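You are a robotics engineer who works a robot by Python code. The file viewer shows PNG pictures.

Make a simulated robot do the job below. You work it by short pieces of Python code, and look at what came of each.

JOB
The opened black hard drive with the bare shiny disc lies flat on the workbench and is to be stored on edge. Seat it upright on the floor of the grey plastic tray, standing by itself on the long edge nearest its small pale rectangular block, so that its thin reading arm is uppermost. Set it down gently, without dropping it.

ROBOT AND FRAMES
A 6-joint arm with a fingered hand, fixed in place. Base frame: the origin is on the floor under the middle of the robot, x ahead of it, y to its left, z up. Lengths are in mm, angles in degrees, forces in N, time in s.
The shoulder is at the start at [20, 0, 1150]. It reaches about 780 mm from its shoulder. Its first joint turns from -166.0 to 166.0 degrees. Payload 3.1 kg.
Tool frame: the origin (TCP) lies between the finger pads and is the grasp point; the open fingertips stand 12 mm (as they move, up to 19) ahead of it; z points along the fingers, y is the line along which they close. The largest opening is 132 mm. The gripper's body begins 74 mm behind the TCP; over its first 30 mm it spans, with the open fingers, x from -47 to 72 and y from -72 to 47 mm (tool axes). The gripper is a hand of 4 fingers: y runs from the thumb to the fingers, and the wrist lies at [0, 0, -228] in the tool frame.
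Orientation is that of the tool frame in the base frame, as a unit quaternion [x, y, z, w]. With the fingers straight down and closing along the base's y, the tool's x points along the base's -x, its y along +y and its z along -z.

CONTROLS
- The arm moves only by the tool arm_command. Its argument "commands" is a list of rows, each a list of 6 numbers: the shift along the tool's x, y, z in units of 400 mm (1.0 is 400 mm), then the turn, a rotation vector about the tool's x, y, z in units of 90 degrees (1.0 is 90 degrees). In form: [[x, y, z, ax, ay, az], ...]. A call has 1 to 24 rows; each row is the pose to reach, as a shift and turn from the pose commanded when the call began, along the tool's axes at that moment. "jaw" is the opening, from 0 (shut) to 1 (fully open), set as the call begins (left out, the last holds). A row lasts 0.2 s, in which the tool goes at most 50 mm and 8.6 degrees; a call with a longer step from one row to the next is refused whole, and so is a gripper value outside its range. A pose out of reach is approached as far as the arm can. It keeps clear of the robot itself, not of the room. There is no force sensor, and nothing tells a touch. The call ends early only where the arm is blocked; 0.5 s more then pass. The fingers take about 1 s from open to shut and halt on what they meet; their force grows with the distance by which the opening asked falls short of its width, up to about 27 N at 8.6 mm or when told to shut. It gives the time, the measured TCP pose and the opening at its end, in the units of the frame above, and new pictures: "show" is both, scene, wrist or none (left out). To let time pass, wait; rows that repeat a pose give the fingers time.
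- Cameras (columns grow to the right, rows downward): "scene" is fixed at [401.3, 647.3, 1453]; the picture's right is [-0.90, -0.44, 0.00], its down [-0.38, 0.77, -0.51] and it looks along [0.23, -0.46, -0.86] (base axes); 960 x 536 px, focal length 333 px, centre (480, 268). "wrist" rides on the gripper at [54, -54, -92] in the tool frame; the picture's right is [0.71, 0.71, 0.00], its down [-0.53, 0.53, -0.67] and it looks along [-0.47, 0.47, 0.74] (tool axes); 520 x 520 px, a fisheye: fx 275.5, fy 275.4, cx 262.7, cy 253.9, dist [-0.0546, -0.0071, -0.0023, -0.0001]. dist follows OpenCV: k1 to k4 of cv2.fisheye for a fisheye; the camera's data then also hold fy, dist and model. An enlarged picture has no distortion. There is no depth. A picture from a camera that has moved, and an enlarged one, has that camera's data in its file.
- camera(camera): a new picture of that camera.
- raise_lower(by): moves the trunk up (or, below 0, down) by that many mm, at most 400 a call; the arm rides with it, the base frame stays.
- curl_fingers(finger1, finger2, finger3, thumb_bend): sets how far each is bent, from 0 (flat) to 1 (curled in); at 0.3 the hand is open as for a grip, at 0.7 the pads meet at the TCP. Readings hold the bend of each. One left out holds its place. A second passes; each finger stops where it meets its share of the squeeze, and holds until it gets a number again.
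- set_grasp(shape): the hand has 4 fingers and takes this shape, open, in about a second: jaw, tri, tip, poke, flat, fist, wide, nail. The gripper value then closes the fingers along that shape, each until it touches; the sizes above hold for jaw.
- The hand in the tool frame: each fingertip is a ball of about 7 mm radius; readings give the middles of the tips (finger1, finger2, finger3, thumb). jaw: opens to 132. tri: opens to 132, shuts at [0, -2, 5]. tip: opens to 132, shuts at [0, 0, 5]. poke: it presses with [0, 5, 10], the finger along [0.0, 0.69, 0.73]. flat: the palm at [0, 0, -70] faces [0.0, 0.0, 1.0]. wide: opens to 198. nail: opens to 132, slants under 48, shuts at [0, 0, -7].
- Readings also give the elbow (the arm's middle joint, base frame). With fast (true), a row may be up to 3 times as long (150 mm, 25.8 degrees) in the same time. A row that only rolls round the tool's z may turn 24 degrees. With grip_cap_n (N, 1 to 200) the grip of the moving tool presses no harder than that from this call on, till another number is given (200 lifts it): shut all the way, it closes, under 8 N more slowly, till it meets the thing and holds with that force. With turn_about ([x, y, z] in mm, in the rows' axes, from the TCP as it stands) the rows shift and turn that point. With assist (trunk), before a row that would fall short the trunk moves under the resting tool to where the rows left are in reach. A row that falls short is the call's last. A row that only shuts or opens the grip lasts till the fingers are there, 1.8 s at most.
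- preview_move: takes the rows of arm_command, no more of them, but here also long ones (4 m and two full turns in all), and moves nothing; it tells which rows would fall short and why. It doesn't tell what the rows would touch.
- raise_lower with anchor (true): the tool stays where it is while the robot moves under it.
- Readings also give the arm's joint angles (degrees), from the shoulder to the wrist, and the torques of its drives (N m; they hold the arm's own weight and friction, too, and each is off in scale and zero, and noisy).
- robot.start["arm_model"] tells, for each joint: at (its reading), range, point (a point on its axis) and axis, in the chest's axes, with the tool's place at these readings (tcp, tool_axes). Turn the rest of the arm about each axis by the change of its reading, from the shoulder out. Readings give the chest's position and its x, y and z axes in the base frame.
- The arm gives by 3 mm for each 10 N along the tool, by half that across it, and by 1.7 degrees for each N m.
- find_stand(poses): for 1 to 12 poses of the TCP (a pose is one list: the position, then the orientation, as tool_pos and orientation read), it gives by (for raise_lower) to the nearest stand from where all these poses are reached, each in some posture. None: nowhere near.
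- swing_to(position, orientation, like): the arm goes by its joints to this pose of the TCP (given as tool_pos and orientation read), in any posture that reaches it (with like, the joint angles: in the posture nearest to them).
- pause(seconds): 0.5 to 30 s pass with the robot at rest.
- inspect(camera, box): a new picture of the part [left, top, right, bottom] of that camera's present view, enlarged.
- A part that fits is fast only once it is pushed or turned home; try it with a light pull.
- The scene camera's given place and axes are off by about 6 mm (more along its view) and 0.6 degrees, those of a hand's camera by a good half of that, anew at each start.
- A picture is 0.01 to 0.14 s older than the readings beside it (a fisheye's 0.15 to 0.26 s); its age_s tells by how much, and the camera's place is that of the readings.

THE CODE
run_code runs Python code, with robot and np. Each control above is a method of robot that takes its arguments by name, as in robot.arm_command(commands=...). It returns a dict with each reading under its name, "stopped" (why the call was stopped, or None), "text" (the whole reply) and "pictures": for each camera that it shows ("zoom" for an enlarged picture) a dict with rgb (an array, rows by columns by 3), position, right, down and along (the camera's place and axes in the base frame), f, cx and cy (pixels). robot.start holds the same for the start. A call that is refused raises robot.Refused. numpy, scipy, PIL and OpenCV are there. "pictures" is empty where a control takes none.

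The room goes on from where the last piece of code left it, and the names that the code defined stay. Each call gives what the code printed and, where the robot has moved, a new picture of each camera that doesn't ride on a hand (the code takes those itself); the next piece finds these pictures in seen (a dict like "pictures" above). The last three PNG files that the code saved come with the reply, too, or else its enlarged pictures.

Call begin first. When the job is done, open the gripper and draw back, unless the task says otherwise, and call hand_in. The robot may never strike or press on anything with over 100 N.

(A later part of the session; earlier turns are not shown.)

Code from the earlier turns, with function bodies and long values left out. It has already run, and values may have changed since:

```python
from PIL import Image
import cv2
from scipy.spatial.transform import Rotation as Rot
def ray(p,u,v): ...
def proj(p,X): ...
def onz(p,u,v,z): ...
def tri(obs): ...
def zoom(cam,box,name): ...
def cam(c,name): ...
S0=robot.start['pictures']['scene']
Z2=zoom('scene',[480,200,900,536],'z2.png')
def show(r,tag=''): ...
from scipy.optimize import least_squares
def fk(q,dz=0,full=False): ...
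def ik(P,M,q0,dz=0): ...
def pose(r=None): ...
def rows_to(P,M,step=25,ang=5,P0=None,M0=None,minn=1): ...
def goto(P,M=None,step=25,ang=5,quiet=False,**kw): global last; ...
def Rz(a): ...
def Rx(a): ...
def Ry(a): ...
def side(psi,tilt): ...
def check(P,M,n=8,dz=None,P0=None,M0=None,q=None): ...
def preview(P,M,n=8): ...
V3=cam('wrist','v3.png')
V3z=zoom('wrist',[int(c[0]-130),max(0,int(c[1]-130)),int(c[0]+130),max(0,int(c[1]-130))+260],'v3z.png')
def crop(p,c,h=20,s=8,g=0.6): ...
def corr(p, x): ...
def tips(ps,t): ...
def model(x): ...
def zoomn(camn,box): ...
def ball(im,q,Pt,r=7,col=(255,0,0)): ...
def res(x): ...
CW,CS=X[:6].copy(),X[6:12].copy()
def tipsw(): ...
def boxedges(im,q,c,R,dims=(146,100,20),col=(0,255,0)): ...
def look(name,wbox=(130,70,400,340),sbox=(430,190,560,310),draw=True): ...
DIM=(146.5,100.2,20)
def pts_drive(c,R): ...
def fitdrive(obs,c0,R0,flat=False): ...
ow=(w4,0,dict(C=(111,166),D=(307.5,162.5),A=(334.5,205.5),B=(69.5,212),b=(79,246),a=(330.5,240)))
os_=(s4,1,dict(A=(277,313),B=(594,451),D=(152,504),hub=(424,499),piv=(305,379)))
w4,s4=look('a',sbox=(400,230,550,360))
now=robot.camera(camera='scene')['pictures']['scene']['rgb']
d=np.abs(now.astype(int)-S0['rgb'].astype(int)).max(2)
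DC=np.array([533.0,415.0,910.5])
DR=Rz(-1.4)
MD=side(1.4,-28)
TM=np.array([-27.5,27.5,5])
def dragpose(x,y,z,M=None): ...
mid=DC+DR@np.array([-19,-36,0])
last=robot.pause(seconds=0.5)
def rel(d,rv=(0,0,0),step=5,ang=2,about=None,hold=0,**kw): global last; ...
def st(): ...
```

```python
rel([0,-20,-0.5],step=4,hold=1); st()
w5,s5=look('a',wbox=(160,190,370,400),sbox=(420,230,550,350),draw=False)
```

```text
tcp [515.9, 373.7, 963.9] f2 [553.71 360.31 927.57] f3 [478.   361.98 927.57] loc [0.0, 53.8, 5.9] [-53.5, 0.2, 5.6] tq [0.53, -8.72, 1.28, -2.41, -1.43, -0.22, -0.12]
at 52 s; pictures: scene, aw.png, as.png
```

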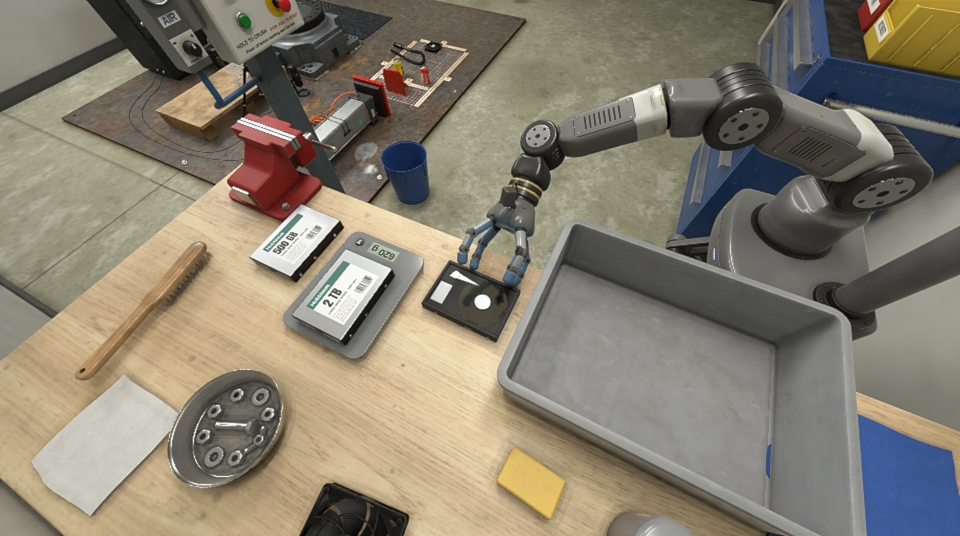

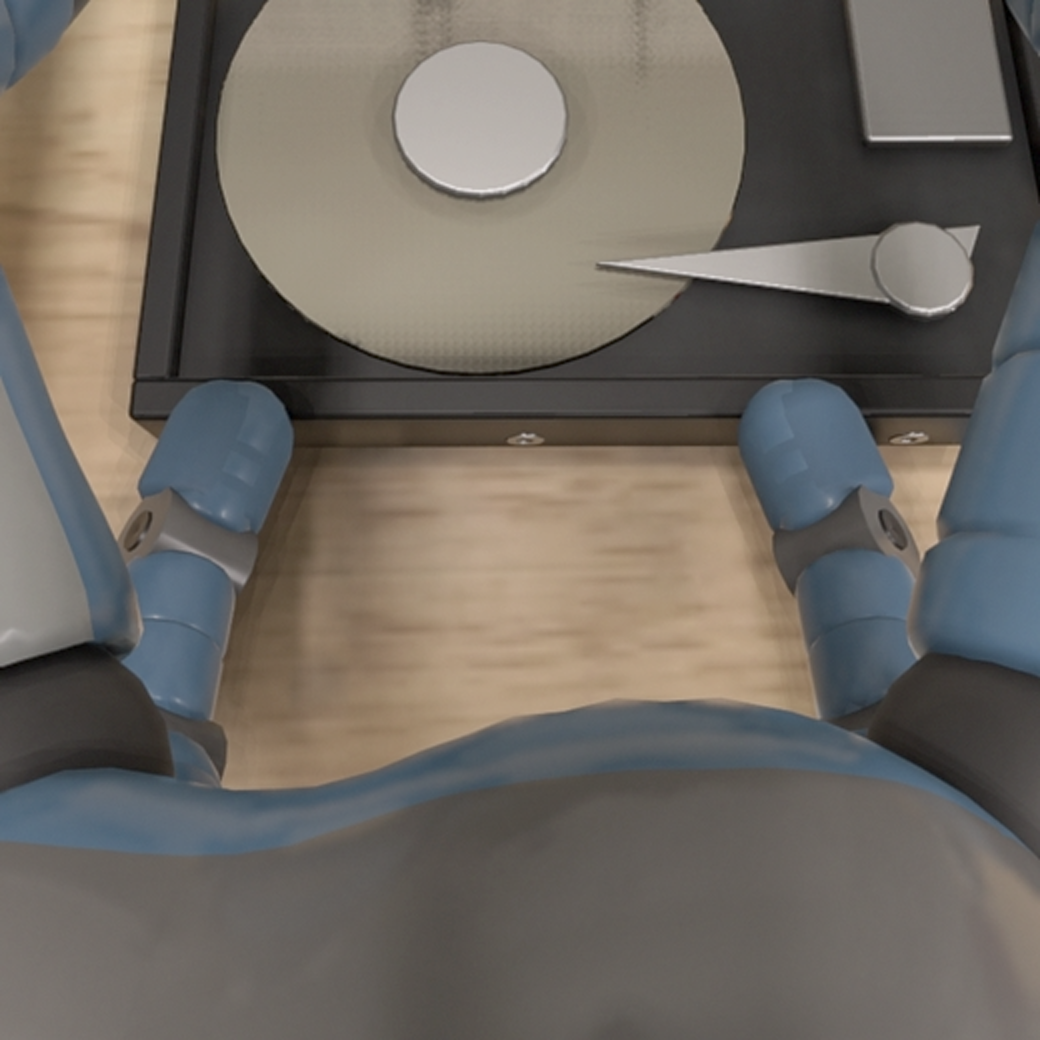

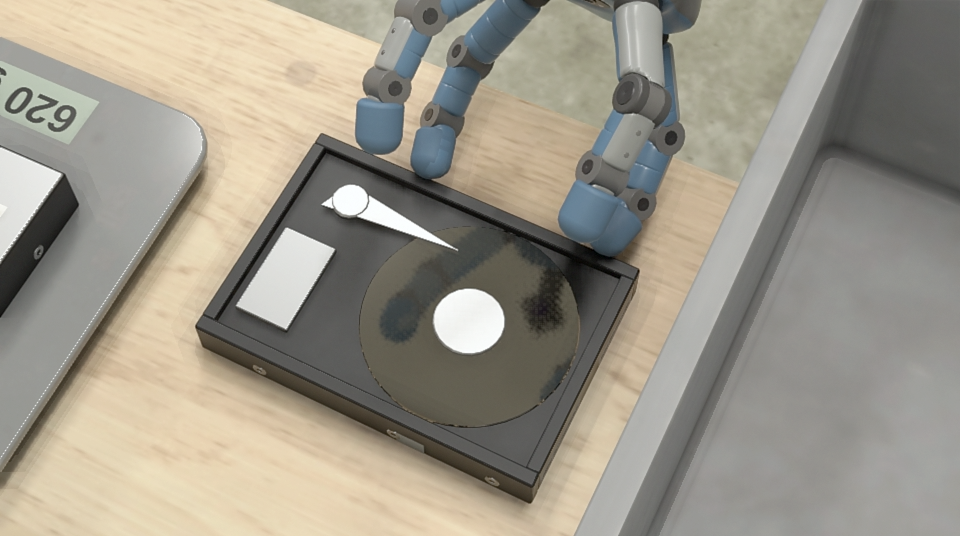

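```python
rel([0,0,40],step=8,hold=1); st()
T1=zoomn('scene',[540,200,620,280]); Image.fromarray(T1['rgb']).save('t1.png')
T2=zoomn('scene',[470,330,570,420]); Image.fromarray(T2['rgb']).save('t2.png')
# rim from earlier wrist views
for nm,p,pts in [('V3z',V3z,[(0,52),(155,119)]),('V3',V3,[(100,42),(188,42)])]:
    q=corr(p,CW)
    for uv in pts:
        o,d=ray(q,*uv); print(nm,uv,[ (o+d*(x-o[0])/d[0]).round(1) for x in (420,425,430)])
q=corr(Z2,CS)
for z in (1010,1020,1030):
    print(z,[onz(q,*a,z) for a in [(283,140),(235,245),(500,78),(700,148),(400,385),(790,250),(805,480)]])
print('floor',[onz(q,*a,904) for a in [(330,103),(667,232),(655,490),(250,280)]])
```

```text
tcp [514.7, 372.6, 999.9] f2 [552.79 357.56 963.64] f3 [475.6  359.81 962.86] loc [-0.2, 54.5, 4.6] [-55.1, 0.2, 5.3] tq [-0.45, -14.09, 1.32, -5.58, 0.55, 0.35, -0.09]
V3z (0, 52) [array([ 420. ,  346.7, 1024.4]), array([ 425. ,  337.3, 1022.7]), array([ 430. ,  327.8, 1021. ])]
V3z (155, 119) [array([ 420. ,  594.9, 1025.3]), array([ 425. ,  575.1, 1023.6]), array([ 430. ,  555.3, 1021.9])]
V3 (100, 42) [array([ 420. ,  309.2, 1023.2]), array([ 425. ,  301.3, 1021.6]), array([ 430. ,  293.4, 1019.9])]
V3 (188, 42) [array([ 420. ,  576.6, 1023.6]), array([ 425. ,  557.5, 1022. ]), array([ 430. ,  538.5, 1020.3])]
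1010 [array([ 431.58,  399.3 , 1010.  ]), array([ 432.94,  508.76, 1010.  ]), array([ 262.3 ,  243.65, 1010.  ]), array([  86.9,  247. , 1010. ]), array([ 283.99,  552.37, 1010.  ]), array([  22.55,  319.71, 1010.  ]), array([  27.57,  492.66, 1010.  ])]
1020 [array([ 430.88,  404.83, 1020.  ]), array([ 432.21,  511.79, 1020.  ]), array([ 265.49,  252.76, 1020.  ]), array([  94.11,  256.03, 1020.  ]), array([ 286.68,  554.4 , 1020.  ]), array([  31.24,  327.07, 1020.  ]), array([  36.14,  496.05, 1020.  ])]
1030 [array([ 430.19,  410.37, 1030.  ]), array([ 431.48,  514.81, 1030.  ]), array([ 268.67,  261.86, 1030.  ]), array([ 101.32,  265.06, 1030.  ]), array([ 289.37,  556.42, 1030.  ]), array([  39.93,  334.43, 1030.  ]), array([  44.71,  499.45, 1030.  ])]
floor [array([405.71, 269.73, 904.  ]), array([ 42.17, 273.67, 904.  ]), array([ 47.51, 517.15, 904.  ]), array([413.21, 502.86, 904.  ])]
at 54 s; pictures: scene, t1.png, t2.png
```

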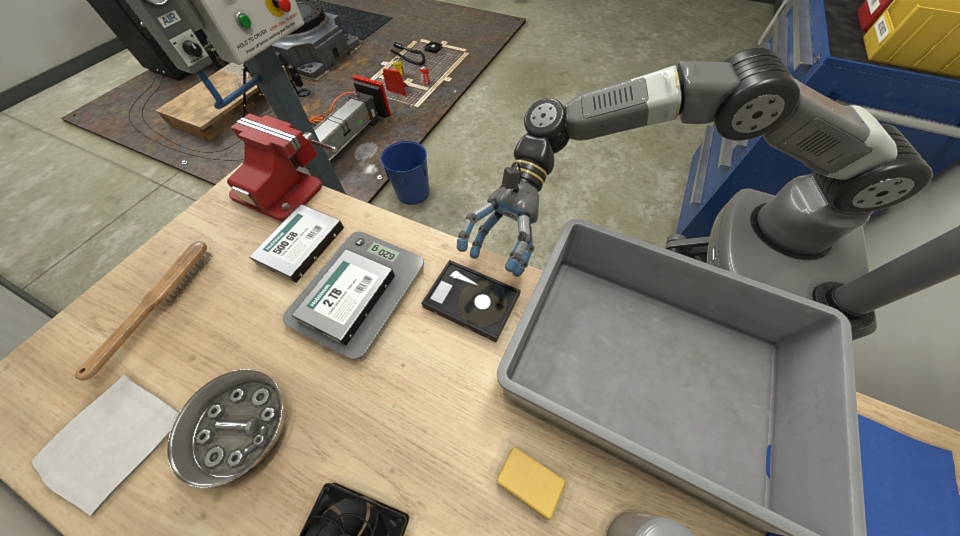

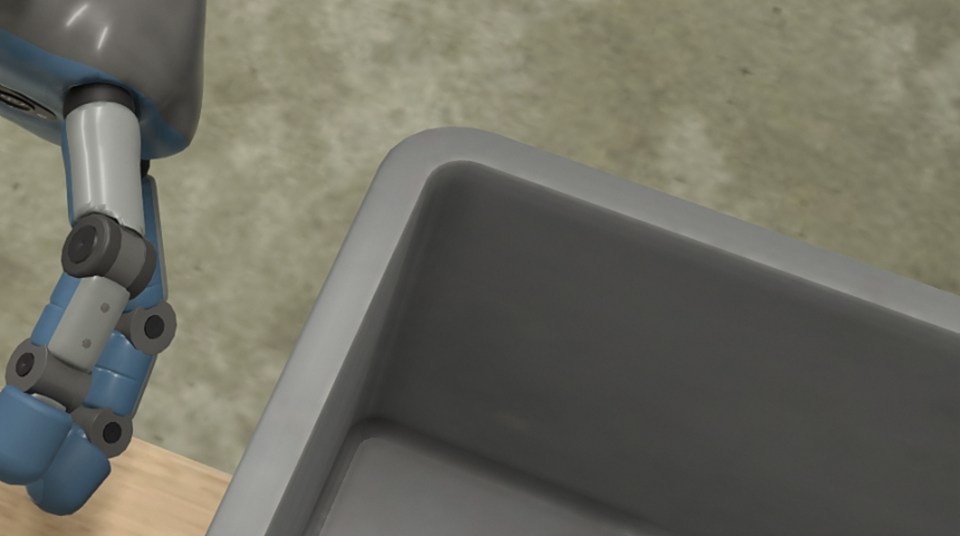

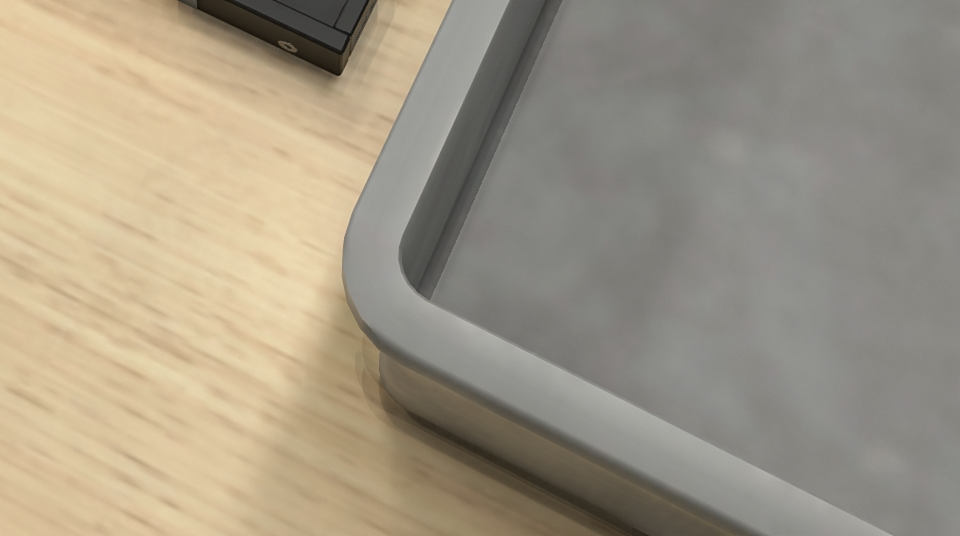

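```python
last=robot.curl_fingers(finger1=0.55,finger2=0.0,finger3=0.55,thumb_bend=0.55)
last=robot.curl_fingers(finger2=0.0); show(last)
HT=np.array(last['fingertips'][1])
def traydist(p):
    d=np.array([max(31-p[0],0,p[0]-431),max(253-p[1],0,p[1]-554),max(0,p[2]-1021)]);return np.linalg.norm(d)
def spheres(q,dz):
    P,M,pts=fk(q,dz,True);S=[]
    for z in (-90,-110): S.append((P+M@[0,0,z],50,'hand'))
    for z in (-140,-170,-200): S.append((P+M@[0,0,z],40,'neck'))
    S.append((P+M@[56,-56,-102],25,'cam'))
    ax=np.cross(pts[5]-pts[3],M[:,2]);ax/=np.linalg.norm(ax)
    for s in (-25,0,25): S.append((pts[5]+ax*s,40,'wrist'))
    for s in np.linspace(0,1,10): S.append((pts[3]+(pts[5]-pts[3])*s,40 if s>.25 else 62,'fore'))
    for s in np.linspace(0,1,8): S.append((pts[1]+(pts[3]-pts[1])*s,62,'upper'))
    return S
def clear(q,dz): return min((round(traydist(c)-r,1),n) for c,r,n in spheres(q,dz))
def hookM(psi,beta): return side(psi,-beta)@Rz(45)
for psi in (24,28,32,36):
    for beta in (19,22,25):
        M=hookM(psi,beta);P=np.array([533,480,910.])-M@HT
        wr=P-228*M[:,2]
        out=[]
        for dz in (-40,):
            q,e=ik(P,M,[-30,66,0,47,50,50,70],dz); out.append((q.round(0),round(e,1),clear(q,dz)))
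        print(psi,beta,'wrist',wr.round(0),'rad',np.hypot(wr[0]-19,wr[1]).round(0),out)
```

```text
t 56.2 pos [514.8, 372.6, 999.8] q [0.796, 0.319, 0.203, -0.473] gap 30.2 bend [0.55, 0.05, 0.55, 0.55] tips [[32.1, -0.3, 5.5], [0.6, 97.0, -11.4], [-31.4, -0.6, 4.7], [0.1, -32.1, 4.2]] stop None
24 19 wrist [ 462.  322. 1072.] rad 548.0 [(array([-36.,  85.,   0.,  19.,  75.,  29.,  97.]), np.float64(0.0), (np.float64(6.0), 'wrist'))]
24 22 wrist [ 466.  330. 1081.] rad 555.0 [(array([-37.,  86.,   0.,  14.,  64.,  30., 108.]), np.float64(5.6), (np.float64(12.7), 'wrist'))]
24 25 wrist [ 469.  338. 1089.] rad 563.0 [(array([-37.,  86.,   0.,  14.,  57.,  30., 114.]), np.float64(11.9), (np.float64(17.4), 'wrist'))]
28 19 wrist [ 451.  327. 1072.] rad 542.0 [(array([-37.,  79.,   0.,  31.,  87.,  23.,  85.]), np.float64(0.0), (np.float64(-4.9), 'wrist'))]
28 22 wrist [ 455.  335. 1081.] rad 550.0 [(array([-38.,  86.,   0.,  14.,  60.,  26., 113.]), np.float64(1.2), (np.float64(11.9), 'wrist'))]
28 25 wrist [ 460.  343. 1089.] rad 558.0 [(array([-38.,  85.,   0.,  14.,  53.,  26., 120.]), np.float64(8.1), (np.float64(17.4), 'wrist'))]
32 19 wrist [ 441.  333. 1072.] rad 538.0 [(array([-38.,  76.,   0.,  36.,  97.,  19.,  76.]), np.float64(0.0), (np.float64(-10.9), 'wrist'))]
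32 22 wrist [ 445.  341. 1081.] rad 546.0 [(array([-39.,  80.,   0.,  26.,  69.,  19., 105.]), np.float64(0.0), (np.float64(5.9), 'wrist'))]
32 25 wrist [ 450.  349. 1089.] rad 554.0 [(array([-39.,  85.,   0.,  14.,  47.,  23., 127.]), np.float64(4.8), (np.float64(18.0), 'wrist'))]
36 19 wrist [ 431.  340. 1072.] rad 534.0 [(array([-40.,  74.,   0.,  40., 108.,  14.,  66.]), np.float64(0.0), (np.float64(-12.2), 'wrist'))]
36 22 wrist [ 436.  347. 1081.] rad 543.0 [(array([-40.,  78.,   0.,  31.,  74.,  14., 101.]), np.float64(0.0), (np.float64(2.9), 'wrist'))]
36 25 wrist [ 441.  355. 1089.] rad 551.0 [(array([-40.,  85.,   0.,  14.,  39.,  20., 137.]), np.float64(2.2), (np.float64(18.4), 'neck'))]
at 56 s; pictures: scene
```

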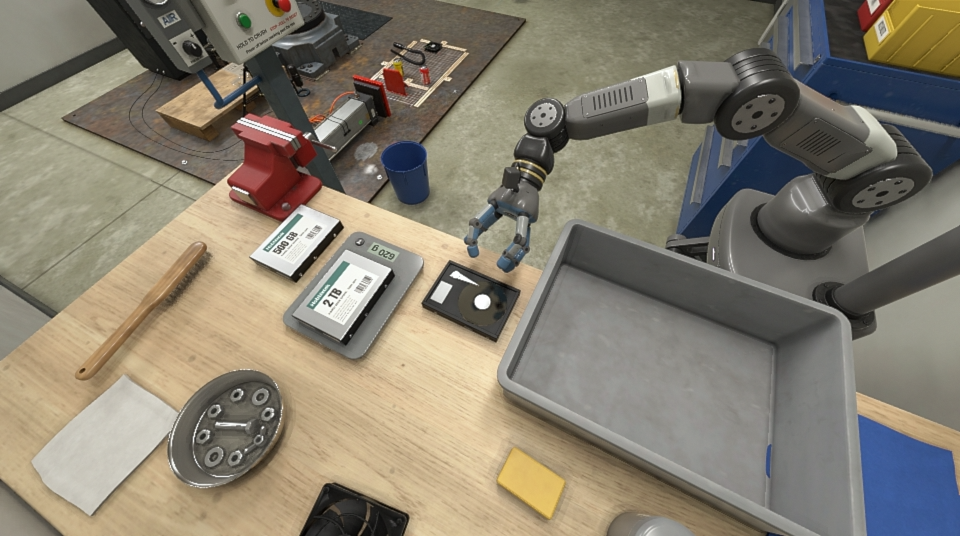

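```python
p=zoomn('scene',[470,40,800,240]);im=(255*(p['rgb']/255.)**.7).astype(np.uint8);q=corr(p,CS)
dz=last['chest position'][2]-1148.8
P,M,pts=fk(last['joint angles'],dz,True);print(P,last['tool_pos'],pts[3],pts[5])
ax=np.cross(pts[5]-pts[3],M[:,2]);ax/=np.linalg.norm(ax);print(ax)
def circ(c,n,r,col):
    e1=np.cross(n,[0.3,0.2,1]);e1/=np.linalg.norm(e1);e2=np.cross(n,e1)
    cv2.polylines(im,[np.round([proj(q,c+r*(np.cos(a)*e1+np.sin(a)*e2)) for a in np.linspace(0,6.283,40)]).astype(np.int32)],True,col,1)
circ(pts[5]+45*ax,ax,35,(255,0,0));circ(pts[5]-45*ax,ax,35,(0,255,0))
fd=(pts[5]-pts[3])/np.linalg.norm(pts[5]-pts[3])
for s in (.3,.5,.7): circ(pts[3]+(pts[5]-pts[3])*s,fd,35,(255,255,0))
for z in (-90,-130,-170): circ(P+M@[0,0,z],M[:,2],40,(0,255,255))
Image.fromarray(im).save('arm.png')
```

```text
[ 512.51  371.86 1001.99] [514.8, 372.6, 999.8] [ 258.48   83.68 1175.97] [ 507.67  170.49 1108.6 ]
[0.08 0.46 0.88]
at 56 s; pictures: arm.png
```

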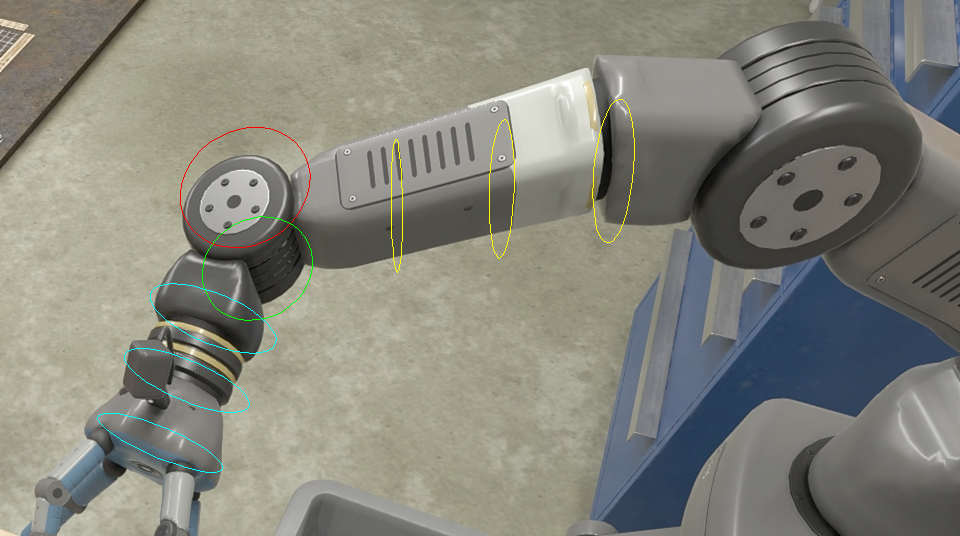

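```python
def spheres(q,dz):
    P,M,pts=fk(q,dz,True);S=[]
    for z in (-90,-105): S.append((P+M@[0,0,z],48,'hand'))
    for z in (-140,-170,-200): S.append((P+M@[0,0,z],40,'neck'))
    S.append((P+M@[56,-56,-102],25,'cam'))
    S.append((pts[5],44,'wrist'))
    for s in np.linspace(0,.9,10): S.append((pts[3]+(pts[5]-pts[3])*s,39 if s>.25 else 62,'fore'))
    for s in np.linspace(0,1,8): S.append((pts[1]+(pts[3]-pts[1])*s,62,'upper'))
    return S
last=robot.curl_fingers(finger2=0.17); show(last)
HT=np.array(last['fingertips'][1]);HT[0]=0
def hookP(t,M): return np.array(t,float)-M@HT
MH=hookM(30,25)
for dz in (-80,-55,-30):
    print('dz',dz)
    qq=[-30,66,0,47,50,50,70]
    for t in ([531,420,950],[531,478,940],[531,478,912],[531,440,912],[531,400,912],[531,370,912]):
        qq,e=ik(hookP(t,MH),MH,qq,dz);print(t,qq.round(0),round(e,1),clear(qq,dz))
```

```text
t 57.1 pos [514.8, 372.6, 999.8] q [0.796, 0.319, 0.203, -0.473] gap 30.1 bend [0.55, 0.17, 0.55, 0.55] tips [[32.1, -0.3, 5.5], [0.7, 86.6, -1.9], [-31.4, -0.6, 4.7], [0.1, -32.1, 4.2]] stop None
dz -80
[531, 420, 950] [-33.  56.   0.  57.  79.  25.  90.] 0.0 (np.float64(39.9), 'hand')
[531, 478, 940] [-38.  70.   0.  31.  53.  25. 120.] 0.0 (np.float64(34.5), 'hand')
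[531, 478, 912] [-38.  72.   0.  33.  60.  23. 112.] 0.0 (np.float64(18.5), 'neck')
[531, 440, 912] [-34.  62.   0.  52.  83.  23.  86.] 0.0 (np.float64(18.5), 'neck')
[531, 400, 912] [-31.  56.   0.  64.  94.  26.  72.] 0.0 (np.float64(18.5), 'neck')
[531, 370, 912] [-28.  53.   0.  71.  99.  29.  65.] 0.0 (np.float64(18.5), 'neck')
dz -55
[531, 420, 950] [-33.  58.   0.  58.  86.  25.  82.] 0.0 (np.float64(39.9), 'hand')
[531, 478, 940] [-38.  72.   0.  33.  60.  23. 113.] 0.0 (np.float64(34.5), 'hand')
[531, 478, 912] [-38.  75.   0.  33.  66.  22. 105.] 0.0 (np.float64(18.5), 'neck')
[531, 440, 912] [-34.  65.   0.  52.  90.  23.  79.] 0.0 (np.float64(18.5), 'neck')
[531, 400, 912] [-31.  59.   0.  64. 100.  27.  65.] 0.0 (np.float64(18.5), 'neck')
[531, 370, 912] [-28.  56.   0.  71. 104.  30.  59.] 0.0 (np.float64(18.5), 'neck')
dz -30
[531, 420, 950] [-33.  60.   0.  59.  93.  25.  74.] 0.0 (np.float64(39.9), 'hand')
[531, 478, 940] [-38.  74.   0.  33.  66.  22. 106.] 0.0 (np.float64(34.5), 'hand')
[531, 478, 912] [-38.  78.   0.  32.  71.  21. 100.] 0.0 (np.float64(18.5), 'neck')
[531, 440, 912] [-34.  68.   0.  51.  95.  23.  73.] 0.0 (np.float64(18.5), 'neck')
[531, 400, 912] [-31.  62.   0.  64. 105.  27.  60.] 0.0 (np.float64(18.5), 'neck')
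[531, 370, 912] [-28.  59.   0.  70. 108.  31.  54.] 0.0 (np.float64(18.5), 'neck')
at 57 s; pictures: scene
```

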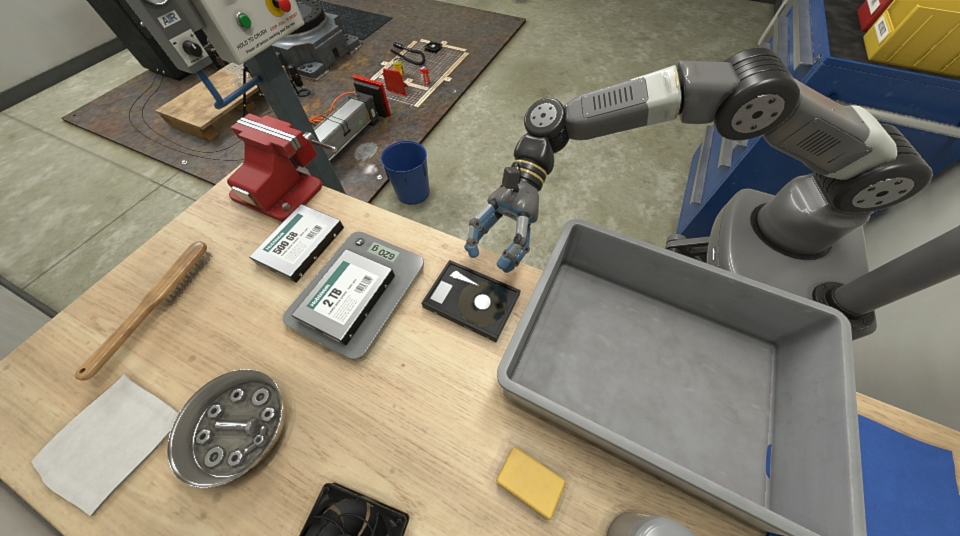

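```python
def check2(P,M,n=6):
    P0,M0=pose();q=last['joint angles'];dz=last['chest position'][2]-1148.8
    rv=Rot.from_matrix(M0.T@M).as_rotvec()
    for i in range(1,n+1):
        s=i/n;p=P0+s*(np.array(P)-P0);m=M0@Rot.from_rotvec(rv*s).as_matrix()
        q,e=ik(p,m,q,dz);t=p+np.array(last['fingertips'])@m.T
        print(p.round(0),'q',q.round(0),'e',round(e,1),clear(q,dz),'lowest tip',t[t[:,2].argmin()].round(0))
last=robot.raise_lower(by=25)
P1=hookP([533,410,965],MH)
check2(P1,MH)
goto(P1,MH,step=15,ang=4)
print(preview(hookP([531,479,940],MH),MH))
goto(hookP([531,479,940],MH),MH,step=8)
last=robot.pause(seconds=0.5);st()
w5,s5=look('a',wbox=(130,150,430,450),sbox=(400,200,600,380),draw=False)
```

```text
[ 522.  385. 1027.] q [-21.  59.   0.  54.  73.  57.  40.] e 0.0 (np.float64(45.9), 'hand') lowest tip [572. 348. 966.]
[ 528.  397. 1030.] q [-22.  58.   0.  58.  78.  51.  46.] e 0.0 (np.float64(46.0), 'hand') lowest tip [565. 356. 963.]
[ 534.  408. 1033.] q [-24.  56.   0.  60.  82.  45.  53.] e 0.0 (np.float64(46.4), 'hand') lowest tip [558. 366. 961.]
[ 540.  420. 1036.] q [-27.  55.   0.  62.  85.  39.  61.] e 0.0 (np.float64(46.9), 'hand') lowest tip [549. 379. 961.]
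[ 546.  432. 1039.] q [-29.  55.   0.  61.  86.  32.  71.] e 0.0 (np.float64(48.3), 'hand') lowest tip [541. 393. 962.]
[ 552.  443. 1043.] q [-32.  55.   0.  59.  83.  26.  85.] e 0.0 (np.float64(50.9), 'hand') lowest tip [534. 410. 965.]
at [ 552.8  441.1 1043.5] err [ 0.64 -2.09  0.82] ang [-0.02 -0.01  0.04] q [-31.4, 54.0, 0.0, 60.8, 84.0, 25.8, 83.8] chest 1090.4
every row is in reach
fingertips at the last pose, as now bent (base frame): [[579.0, 502.0, 1016.0], [530.0, 481.0, 941.0], [524.0, 534.0, 1016.0], [558.0, 529.0, 1045.0]]
at [ 548.2  513.6 1018.3] err [-1.96  1.41  0.62] ang [-0.14 -0.07 -0.04] q [-38.1, 69.7, 0.0, 35.7, 61.8, 22.6, 110.5] chest 1090.9
tcp [548.4, 513.3, 1018.5] f2 [529.88 479.72 940.83] f3 [ 523.45  532.89 1017.05] loc [0.7, 86.6, -1.9] [-31.4, -0.6, 4.7] tq [-0.84, -15.43, 1.39, -5.93, 0.19, -0.08, -0.14]
at 65 s; pictures: scene, aw.png, as.png
```

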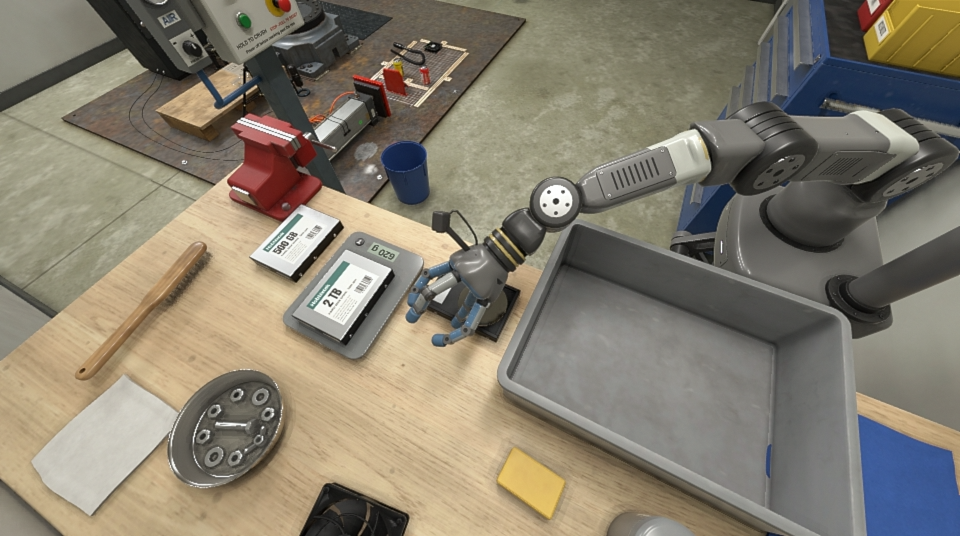

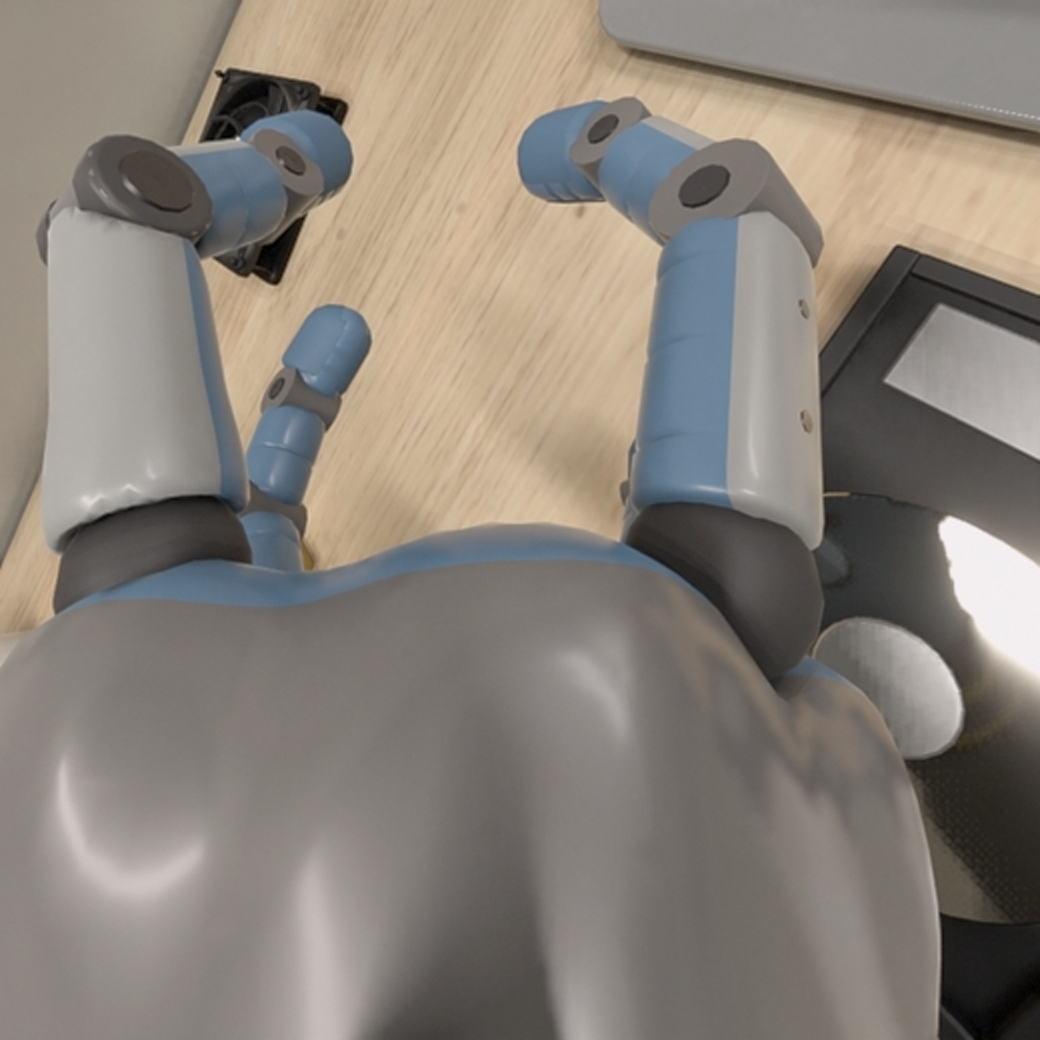

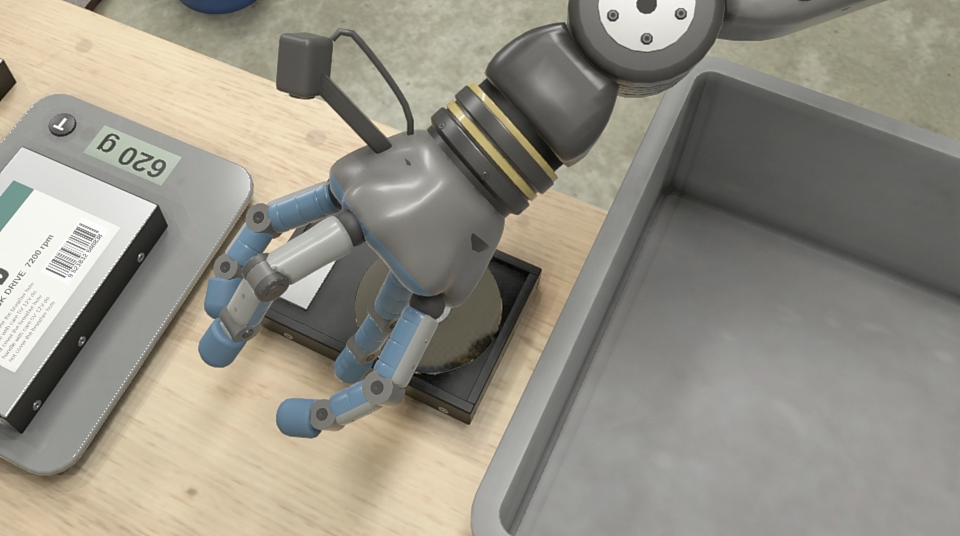

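```python
from scipy.ndimage import map_coordinates, gaussian_filter
def sil(q,c,R):
    m=pts_drive(c,R);P=np.array([proj(q,m[k]) for k in 'ABCDabcd'])
    idx=cv2.convexHull(P.astype(np.float32),returnPoints=False)[:,0]
    return P,idx
def track(p,c,yaw,rng=(40,20,8,5)):
    q=corr(p,CS);im=p['rgb'].astype(float);g=gaussian_filter(im.mean(2),0.8);rb=gaussian_filter(im[...,0]-im[...,2],1.0)
    x=np.array([c[0],c[1],yaw],float)
    for R_ in rng:
        P,idx=sil(q,[x[0],x[1],910.5],Rz(x[2]));cen=P.mean(0);ob=[]
        for a,b in zip(idx,np.roll(idx,-1)):
            d=P[b]-P[a];L=np.linalg.norm(d);n=np.array([d[1],-d[0]])/L
            if n@(P[a]-cen)<0:n=-n
            for s in np.arange(6,L-6,6):
                o=P[a]+d*s/L;ts=np.arange(-R_-4,R_+4.1,.5);xy=o+ts[:,None]*n
                if xy.min()<0 or xy[:,0].max()>im.shape[1]-1 or xy[:,1].max()>im.shape[0]-1: continue
                v=map_coordinates(g,xy.T[::-1],order=1);w=map_coordinates(rb,xy.T[::-1],order=1)
                sc=(v[8:]-v[:-8])*(v[:-8]<75)*(w[8:]>12)*(w[:-8]>-8)
                k=sc.argmax()
                if sc[k]>45: ob.append((a,b,xy[k+4]))
        def f(x):
            P,_=sil(q,[x[0],x[1],910.5],Rz(x[2]))
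            return [((P[b]-P[a])[0]*(o-P[a])[1]-(P[b]-P[a])[1]*(o-P[a])[0])/np.linalg.norm(P[b]-P[a]) for a,b,o in ob]
        s=least_squares(f,x,loss='cauchy',f_scale=max(1.5,R_/6));x=s.x
    print('track',x,'n',len(ob),'inl',(np.abs(s.fun)<2).sum())
    return np.array([x[0],x[1],910.5]),x[2]
YAW=-1.4
def trk(shift=(0,0),name='s.png'):
    global DC,DR,YAW
    c=DC+[shift[0],shift[1],0];u=proj(corr(S0,CS),c)
    p=zoomn('scene',[int(u[0]-90),int(u[1]-75),int(u[0]+90),int(u[1]+75)])
    DC,YAW=track(p,c,YAW);DR=Rz(YAW)
    im=p['rgb'].copy();boxedges(im,corr(p,CS),DC,DR);Image.fromarray(im).save(name);return p
trk()
rel([1,2,-14],step=4,hold=1);st()
rel([0,0,-8],step=3,hold=1);st()
rel([0,0,-6],step=2,hold=1);st()
trk(name='s1.png')
```

```text
track [534.35 413.92  -1.18] n 32 inl 32
tcp [551.8, 514.7, 1003.8] f2 [533.37 481.11 926.11] f3 [ 526.87  534.32 1002.3 ] loc [0.7, 86.6, -1.9] [-31.4, -0.6, 4.7] tq [-0.76, -15.45, 1.38, -6.21, 0.16, -0.07, -0.07]
tcp [550.3, 515.8, 995.5] f2 [531.87 482.21 917.81] f3 [525.37 535.42 994.  ] loc [0.7, 86.6, -1.9] [-31.4, -0.6, 4.7] tq [-1.08, -15.35, 1.28, -6.23, 0.1, -0.06, -0.05]
tcp [549.8, 516.3, 989.6] f2 [531.37 482.71 911.91] f3 [524.87 535.92 988.1 ] loc [0.7, 86.6, -1.9] [-31.4, -0.6, 4.7] tq [-0.91, -15.52, 1.29, -6.02, 0.18, -0.07, -0.12]
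track [534.1  413.8   -1.37] n 46 inl 46
at 68 s; pictures: scene, s.png, s1.png
```

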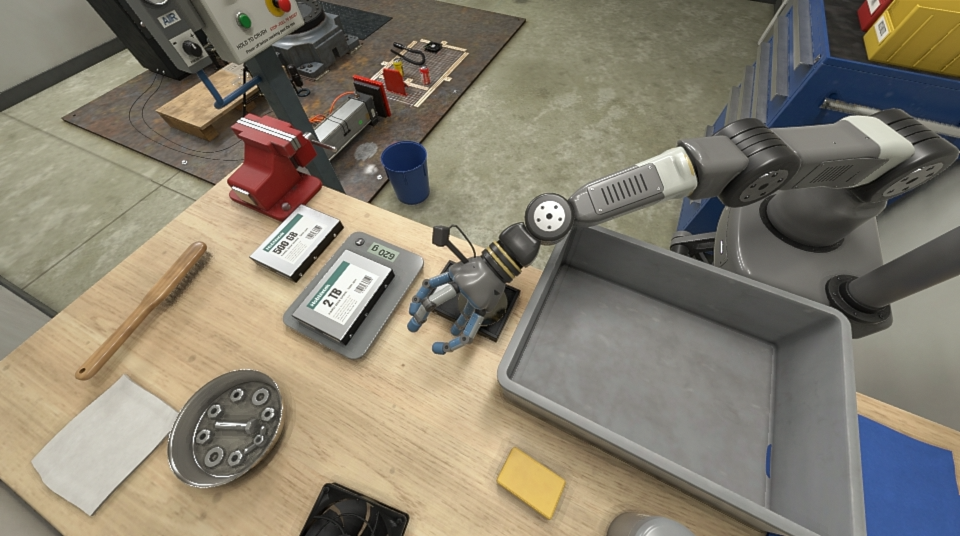

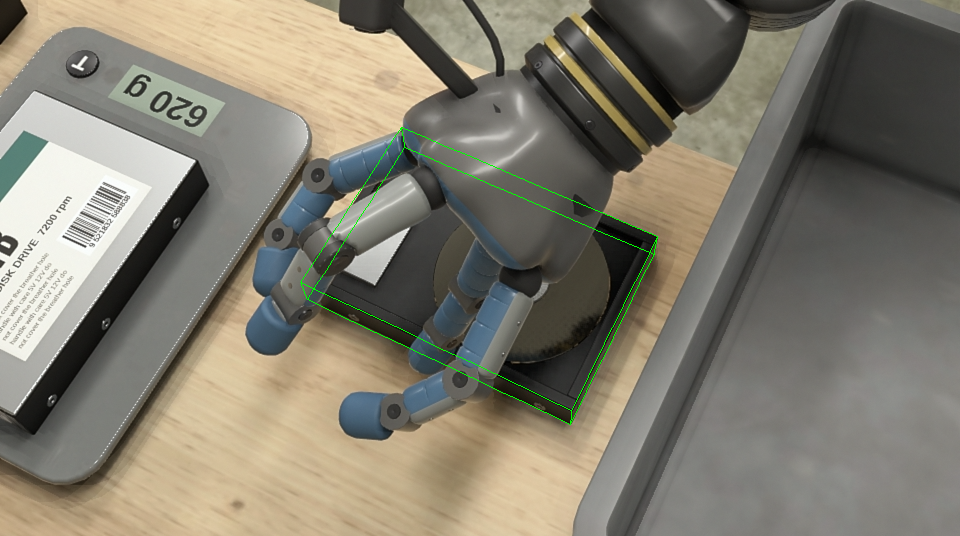

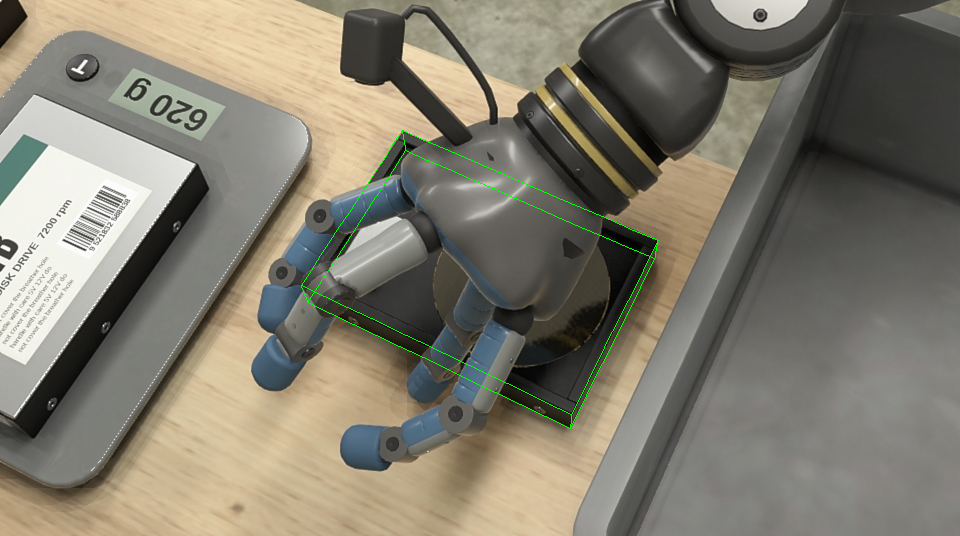

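```python
rel([4,0,0],step=2);st()
rel([0,-22,0],step=3,hold=1);st()
trk((0,-16),name='s1.png')
```

```text
tcp [555.7, 516.3, 990.7] f2 [537.27 482.71 913.01] f3 [530.77 535.92 989.2 ] loc [0.7, 86.6, -1.9] [-31.4, -0.6, 4.7] tq [-0.67, -16.01, 1.25, -5.78, 0.24, -0.09, -0.12]
tcp [555.5, 492.9, 989.4] f2 [535.08 459.43 911.79] f3 [530.61 512.57 987.94] loc [-0.9, 86.9, -2.8] [-31.4, -0.6, 4.7] tq [-0.84, -15.53, 1.33, -5.74, 0.04, 0.15, -0.08]
track [533.52 394.7   -0.01] n 47 inl 45
at 71 s; pictures: scene, s1.png
```

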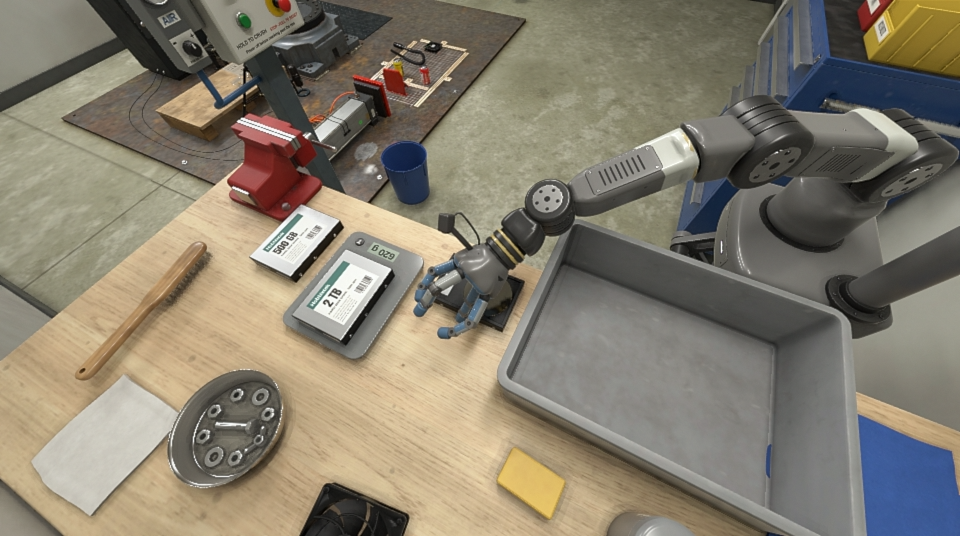

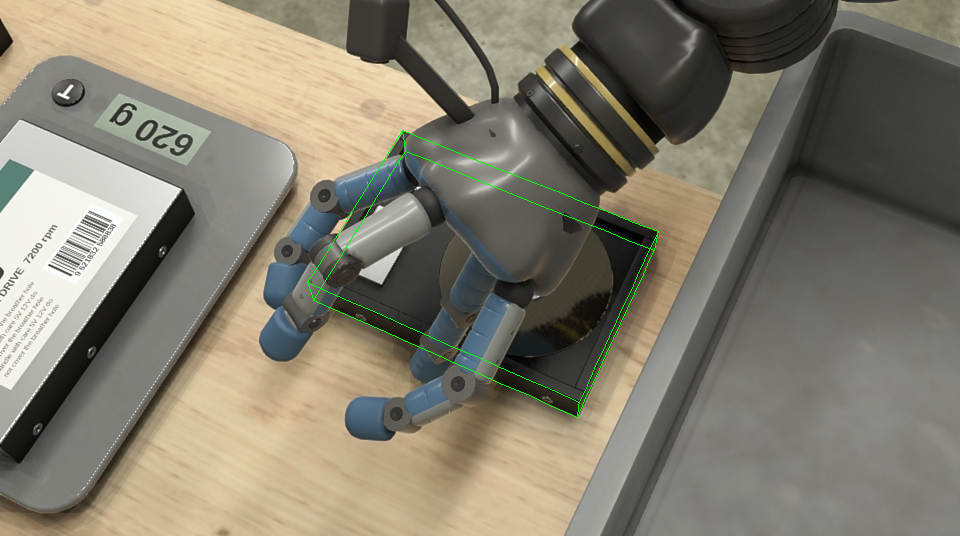

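```python
rel([0,5,0],step=3);rel([14,0,0],step=5);st()
rel([0,-25,0],step=3,hold=1);st()
trk((0,-20),name='s0.png')
rel([0,-20,0],step=3,hold=1);st()
trk((0,-20),name='s1.png')
```

```text
tcp [568.9, 499.0, 989.9] f2 [550.2  466.35 911.78] f3 [543.97 518.62 988.4 ] loc [0.0, 86.7, -1.1] [-31.4, -0.6, 4.7] tq [-0.92, -15.83, 1.4, -5.75, 0.28, -0.2, -0.15]
tcp [568.0, 474.2, 989.9] f2 [551.04 444.27 915.35] f3 [543.11 493.87 988.5 ] loc [0.4, 82.1, -0.1] [-31.4, -0.6, 4.7] tq [0.09, -14.23, 1.31, -5.66, 0.02, 0.04, -0.17]
track [532.88 383.62  -1.85] n 62 inl 58
tcp [567.2, 454.1, 990.5] f2 [550.36 424.03 915.98] f3 [542.27 473.72 989.05] loc [0.4, 82.1, -0.1] [-31.4, -0.6, 4.7] tq [0.43, -14.09, 1.41, -5.07, -0.12, 0.0, -0.12]
track [530.55 364.96  -5.55] n 71 inl 69
at 77 s; pictures: scene, s0.png, s1.png
```

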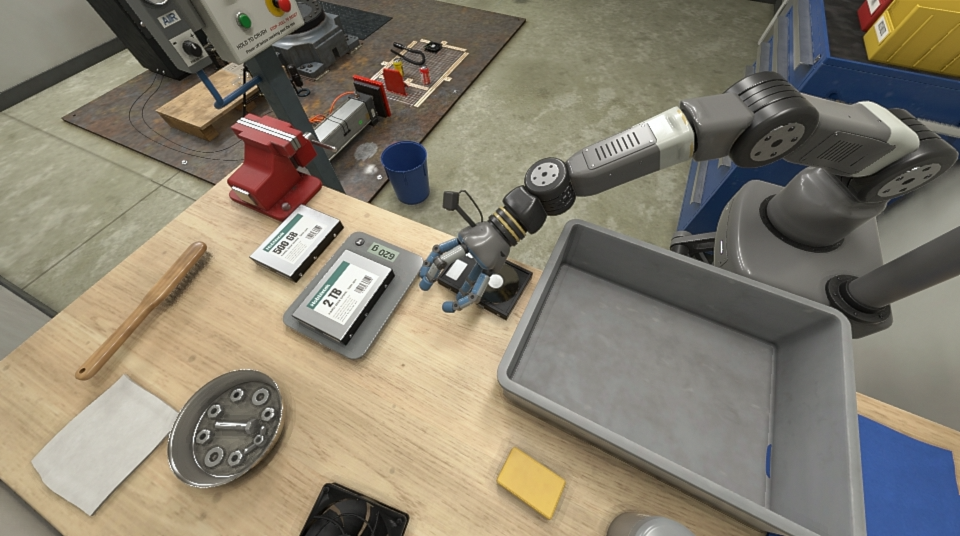

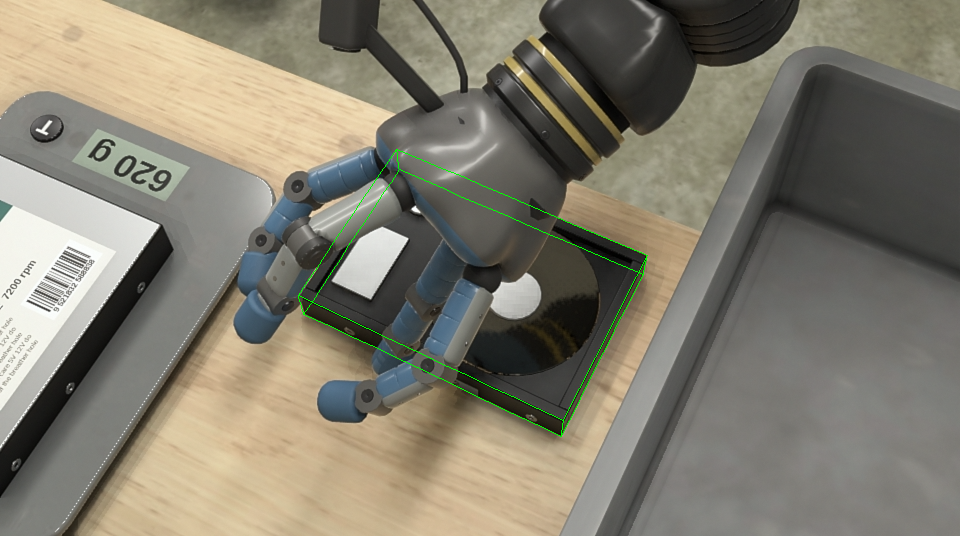

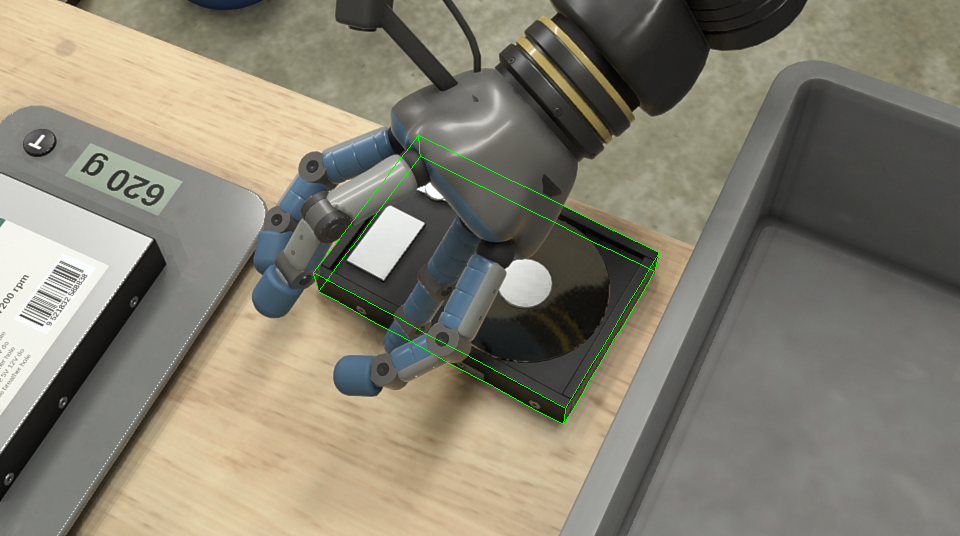

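```python
rel([0,13,0],step=4);st();rel([-16,0,-1.5],step=5);st()
rel([0,-33,0],step=3,hold=1);st()
trk((0,-22),name='s1.png')
```

```text
tcp [568.9, 466.8, 990.1] f2 [550.81 435.99 913.19] f3 [543.95 486.39 988.58] loc [-0.5, 84.8, 0.0] [-31.4, -0.6, 4.7] tq [-0.73, -15.07, 1.33, -5.95, 0.24, 0.12, -0.12]
tcp [553.8, 465.2, 987.6] f2 [535.49 434.61 910.65] f3 [528.91 484.86 986.16] loc [-0.5, 84.8, 0.0] [-31.4, -0.6, 4.7] tq [-0.9, -14.63, 1.28, -6.08, 0.15, 0.31, -0.1]
tcp [551.4, 434.7, 989.3] f2 [535.09 406.48 914.37] f3 [526.51 454.37 987.9 ] loc [0.1, 81.7, 1.7] [-31.4, -0.6, 4.7] tq [-0.79, -13.32, 1.34, -4.66, 0.05, 0.2, -0.14]
track [530.48 341.62  -6.17] n 51 inl 51
at 82 s; pictures: scene, s1.png
```

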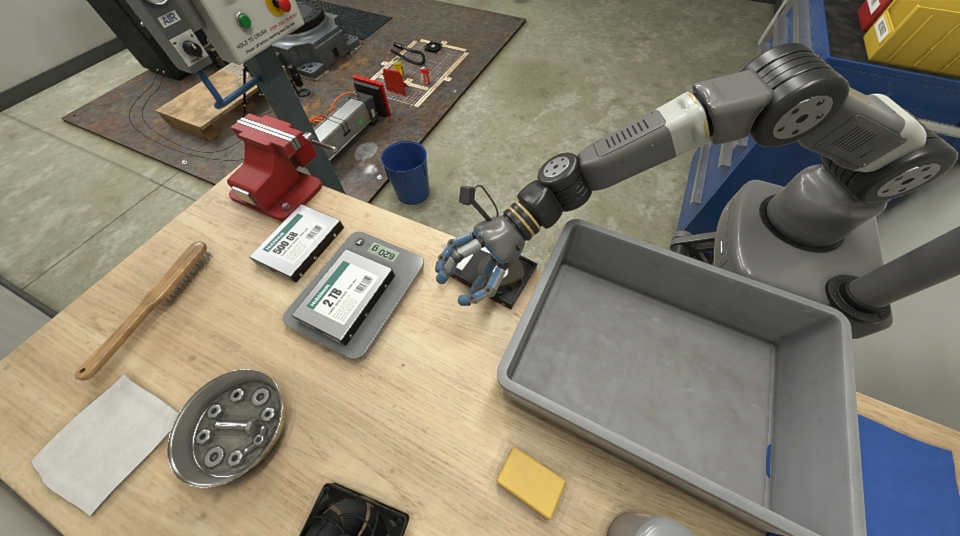

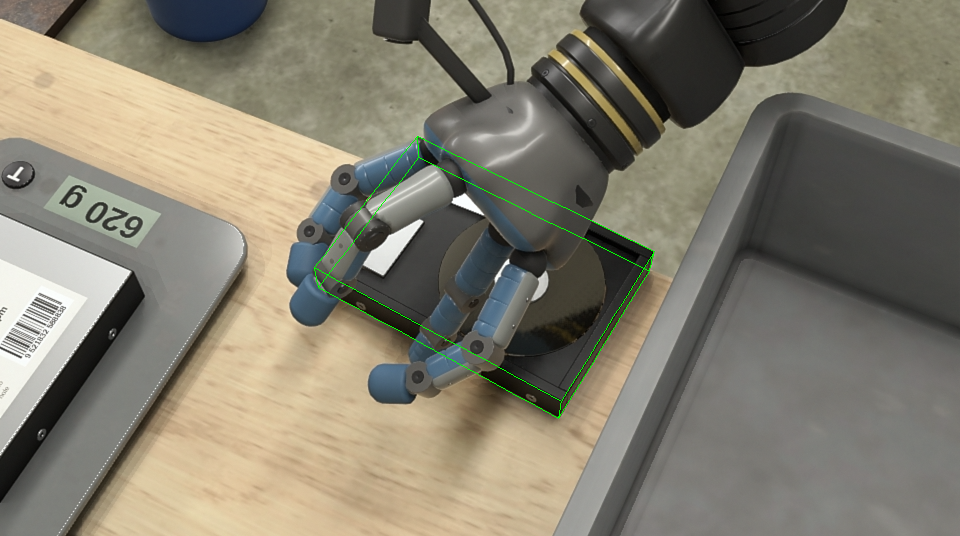

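```python
rel([0,-13,0],step=2,hold=1);st()
trk((0,-13),name='s0.png')
d=float(np.clip(317.5-DC[1],-12,0));print(d)
rel([0,d,0],step=1.5,hold=1);st()
trk((0,d),name='s1.png')
```

```text
tcp [552.8, 421.7, 988.8] f2 [536.49 393.48 913.87] f3 [527.91 441.37 987.4 ] loc [0.1, 81.7, 1.7] [-31.4, -0.6, 4.7] tq [0.05, -12.69, 1.24, -5.05, -0.06, 0.09, -0.13]
track [529.72 329.74  -6.21] n 50 inl 50
-12.0
tcp [552.4, 410.2, 987.6] f2 [536.09 381.98 912.67] f3 [527.51 429.87 986.2 ] loc [0.1, 81.7, 1.7] [-31.4, -0.6, 4.7] tq [0.46, -13.15, 1.21, -4.45, 0.04, 0.23, -0.14]
track [529.04 317.38  -6.34] n 56 inl 55
at 86 s; pictures: scene, s0.png, s1.png
```

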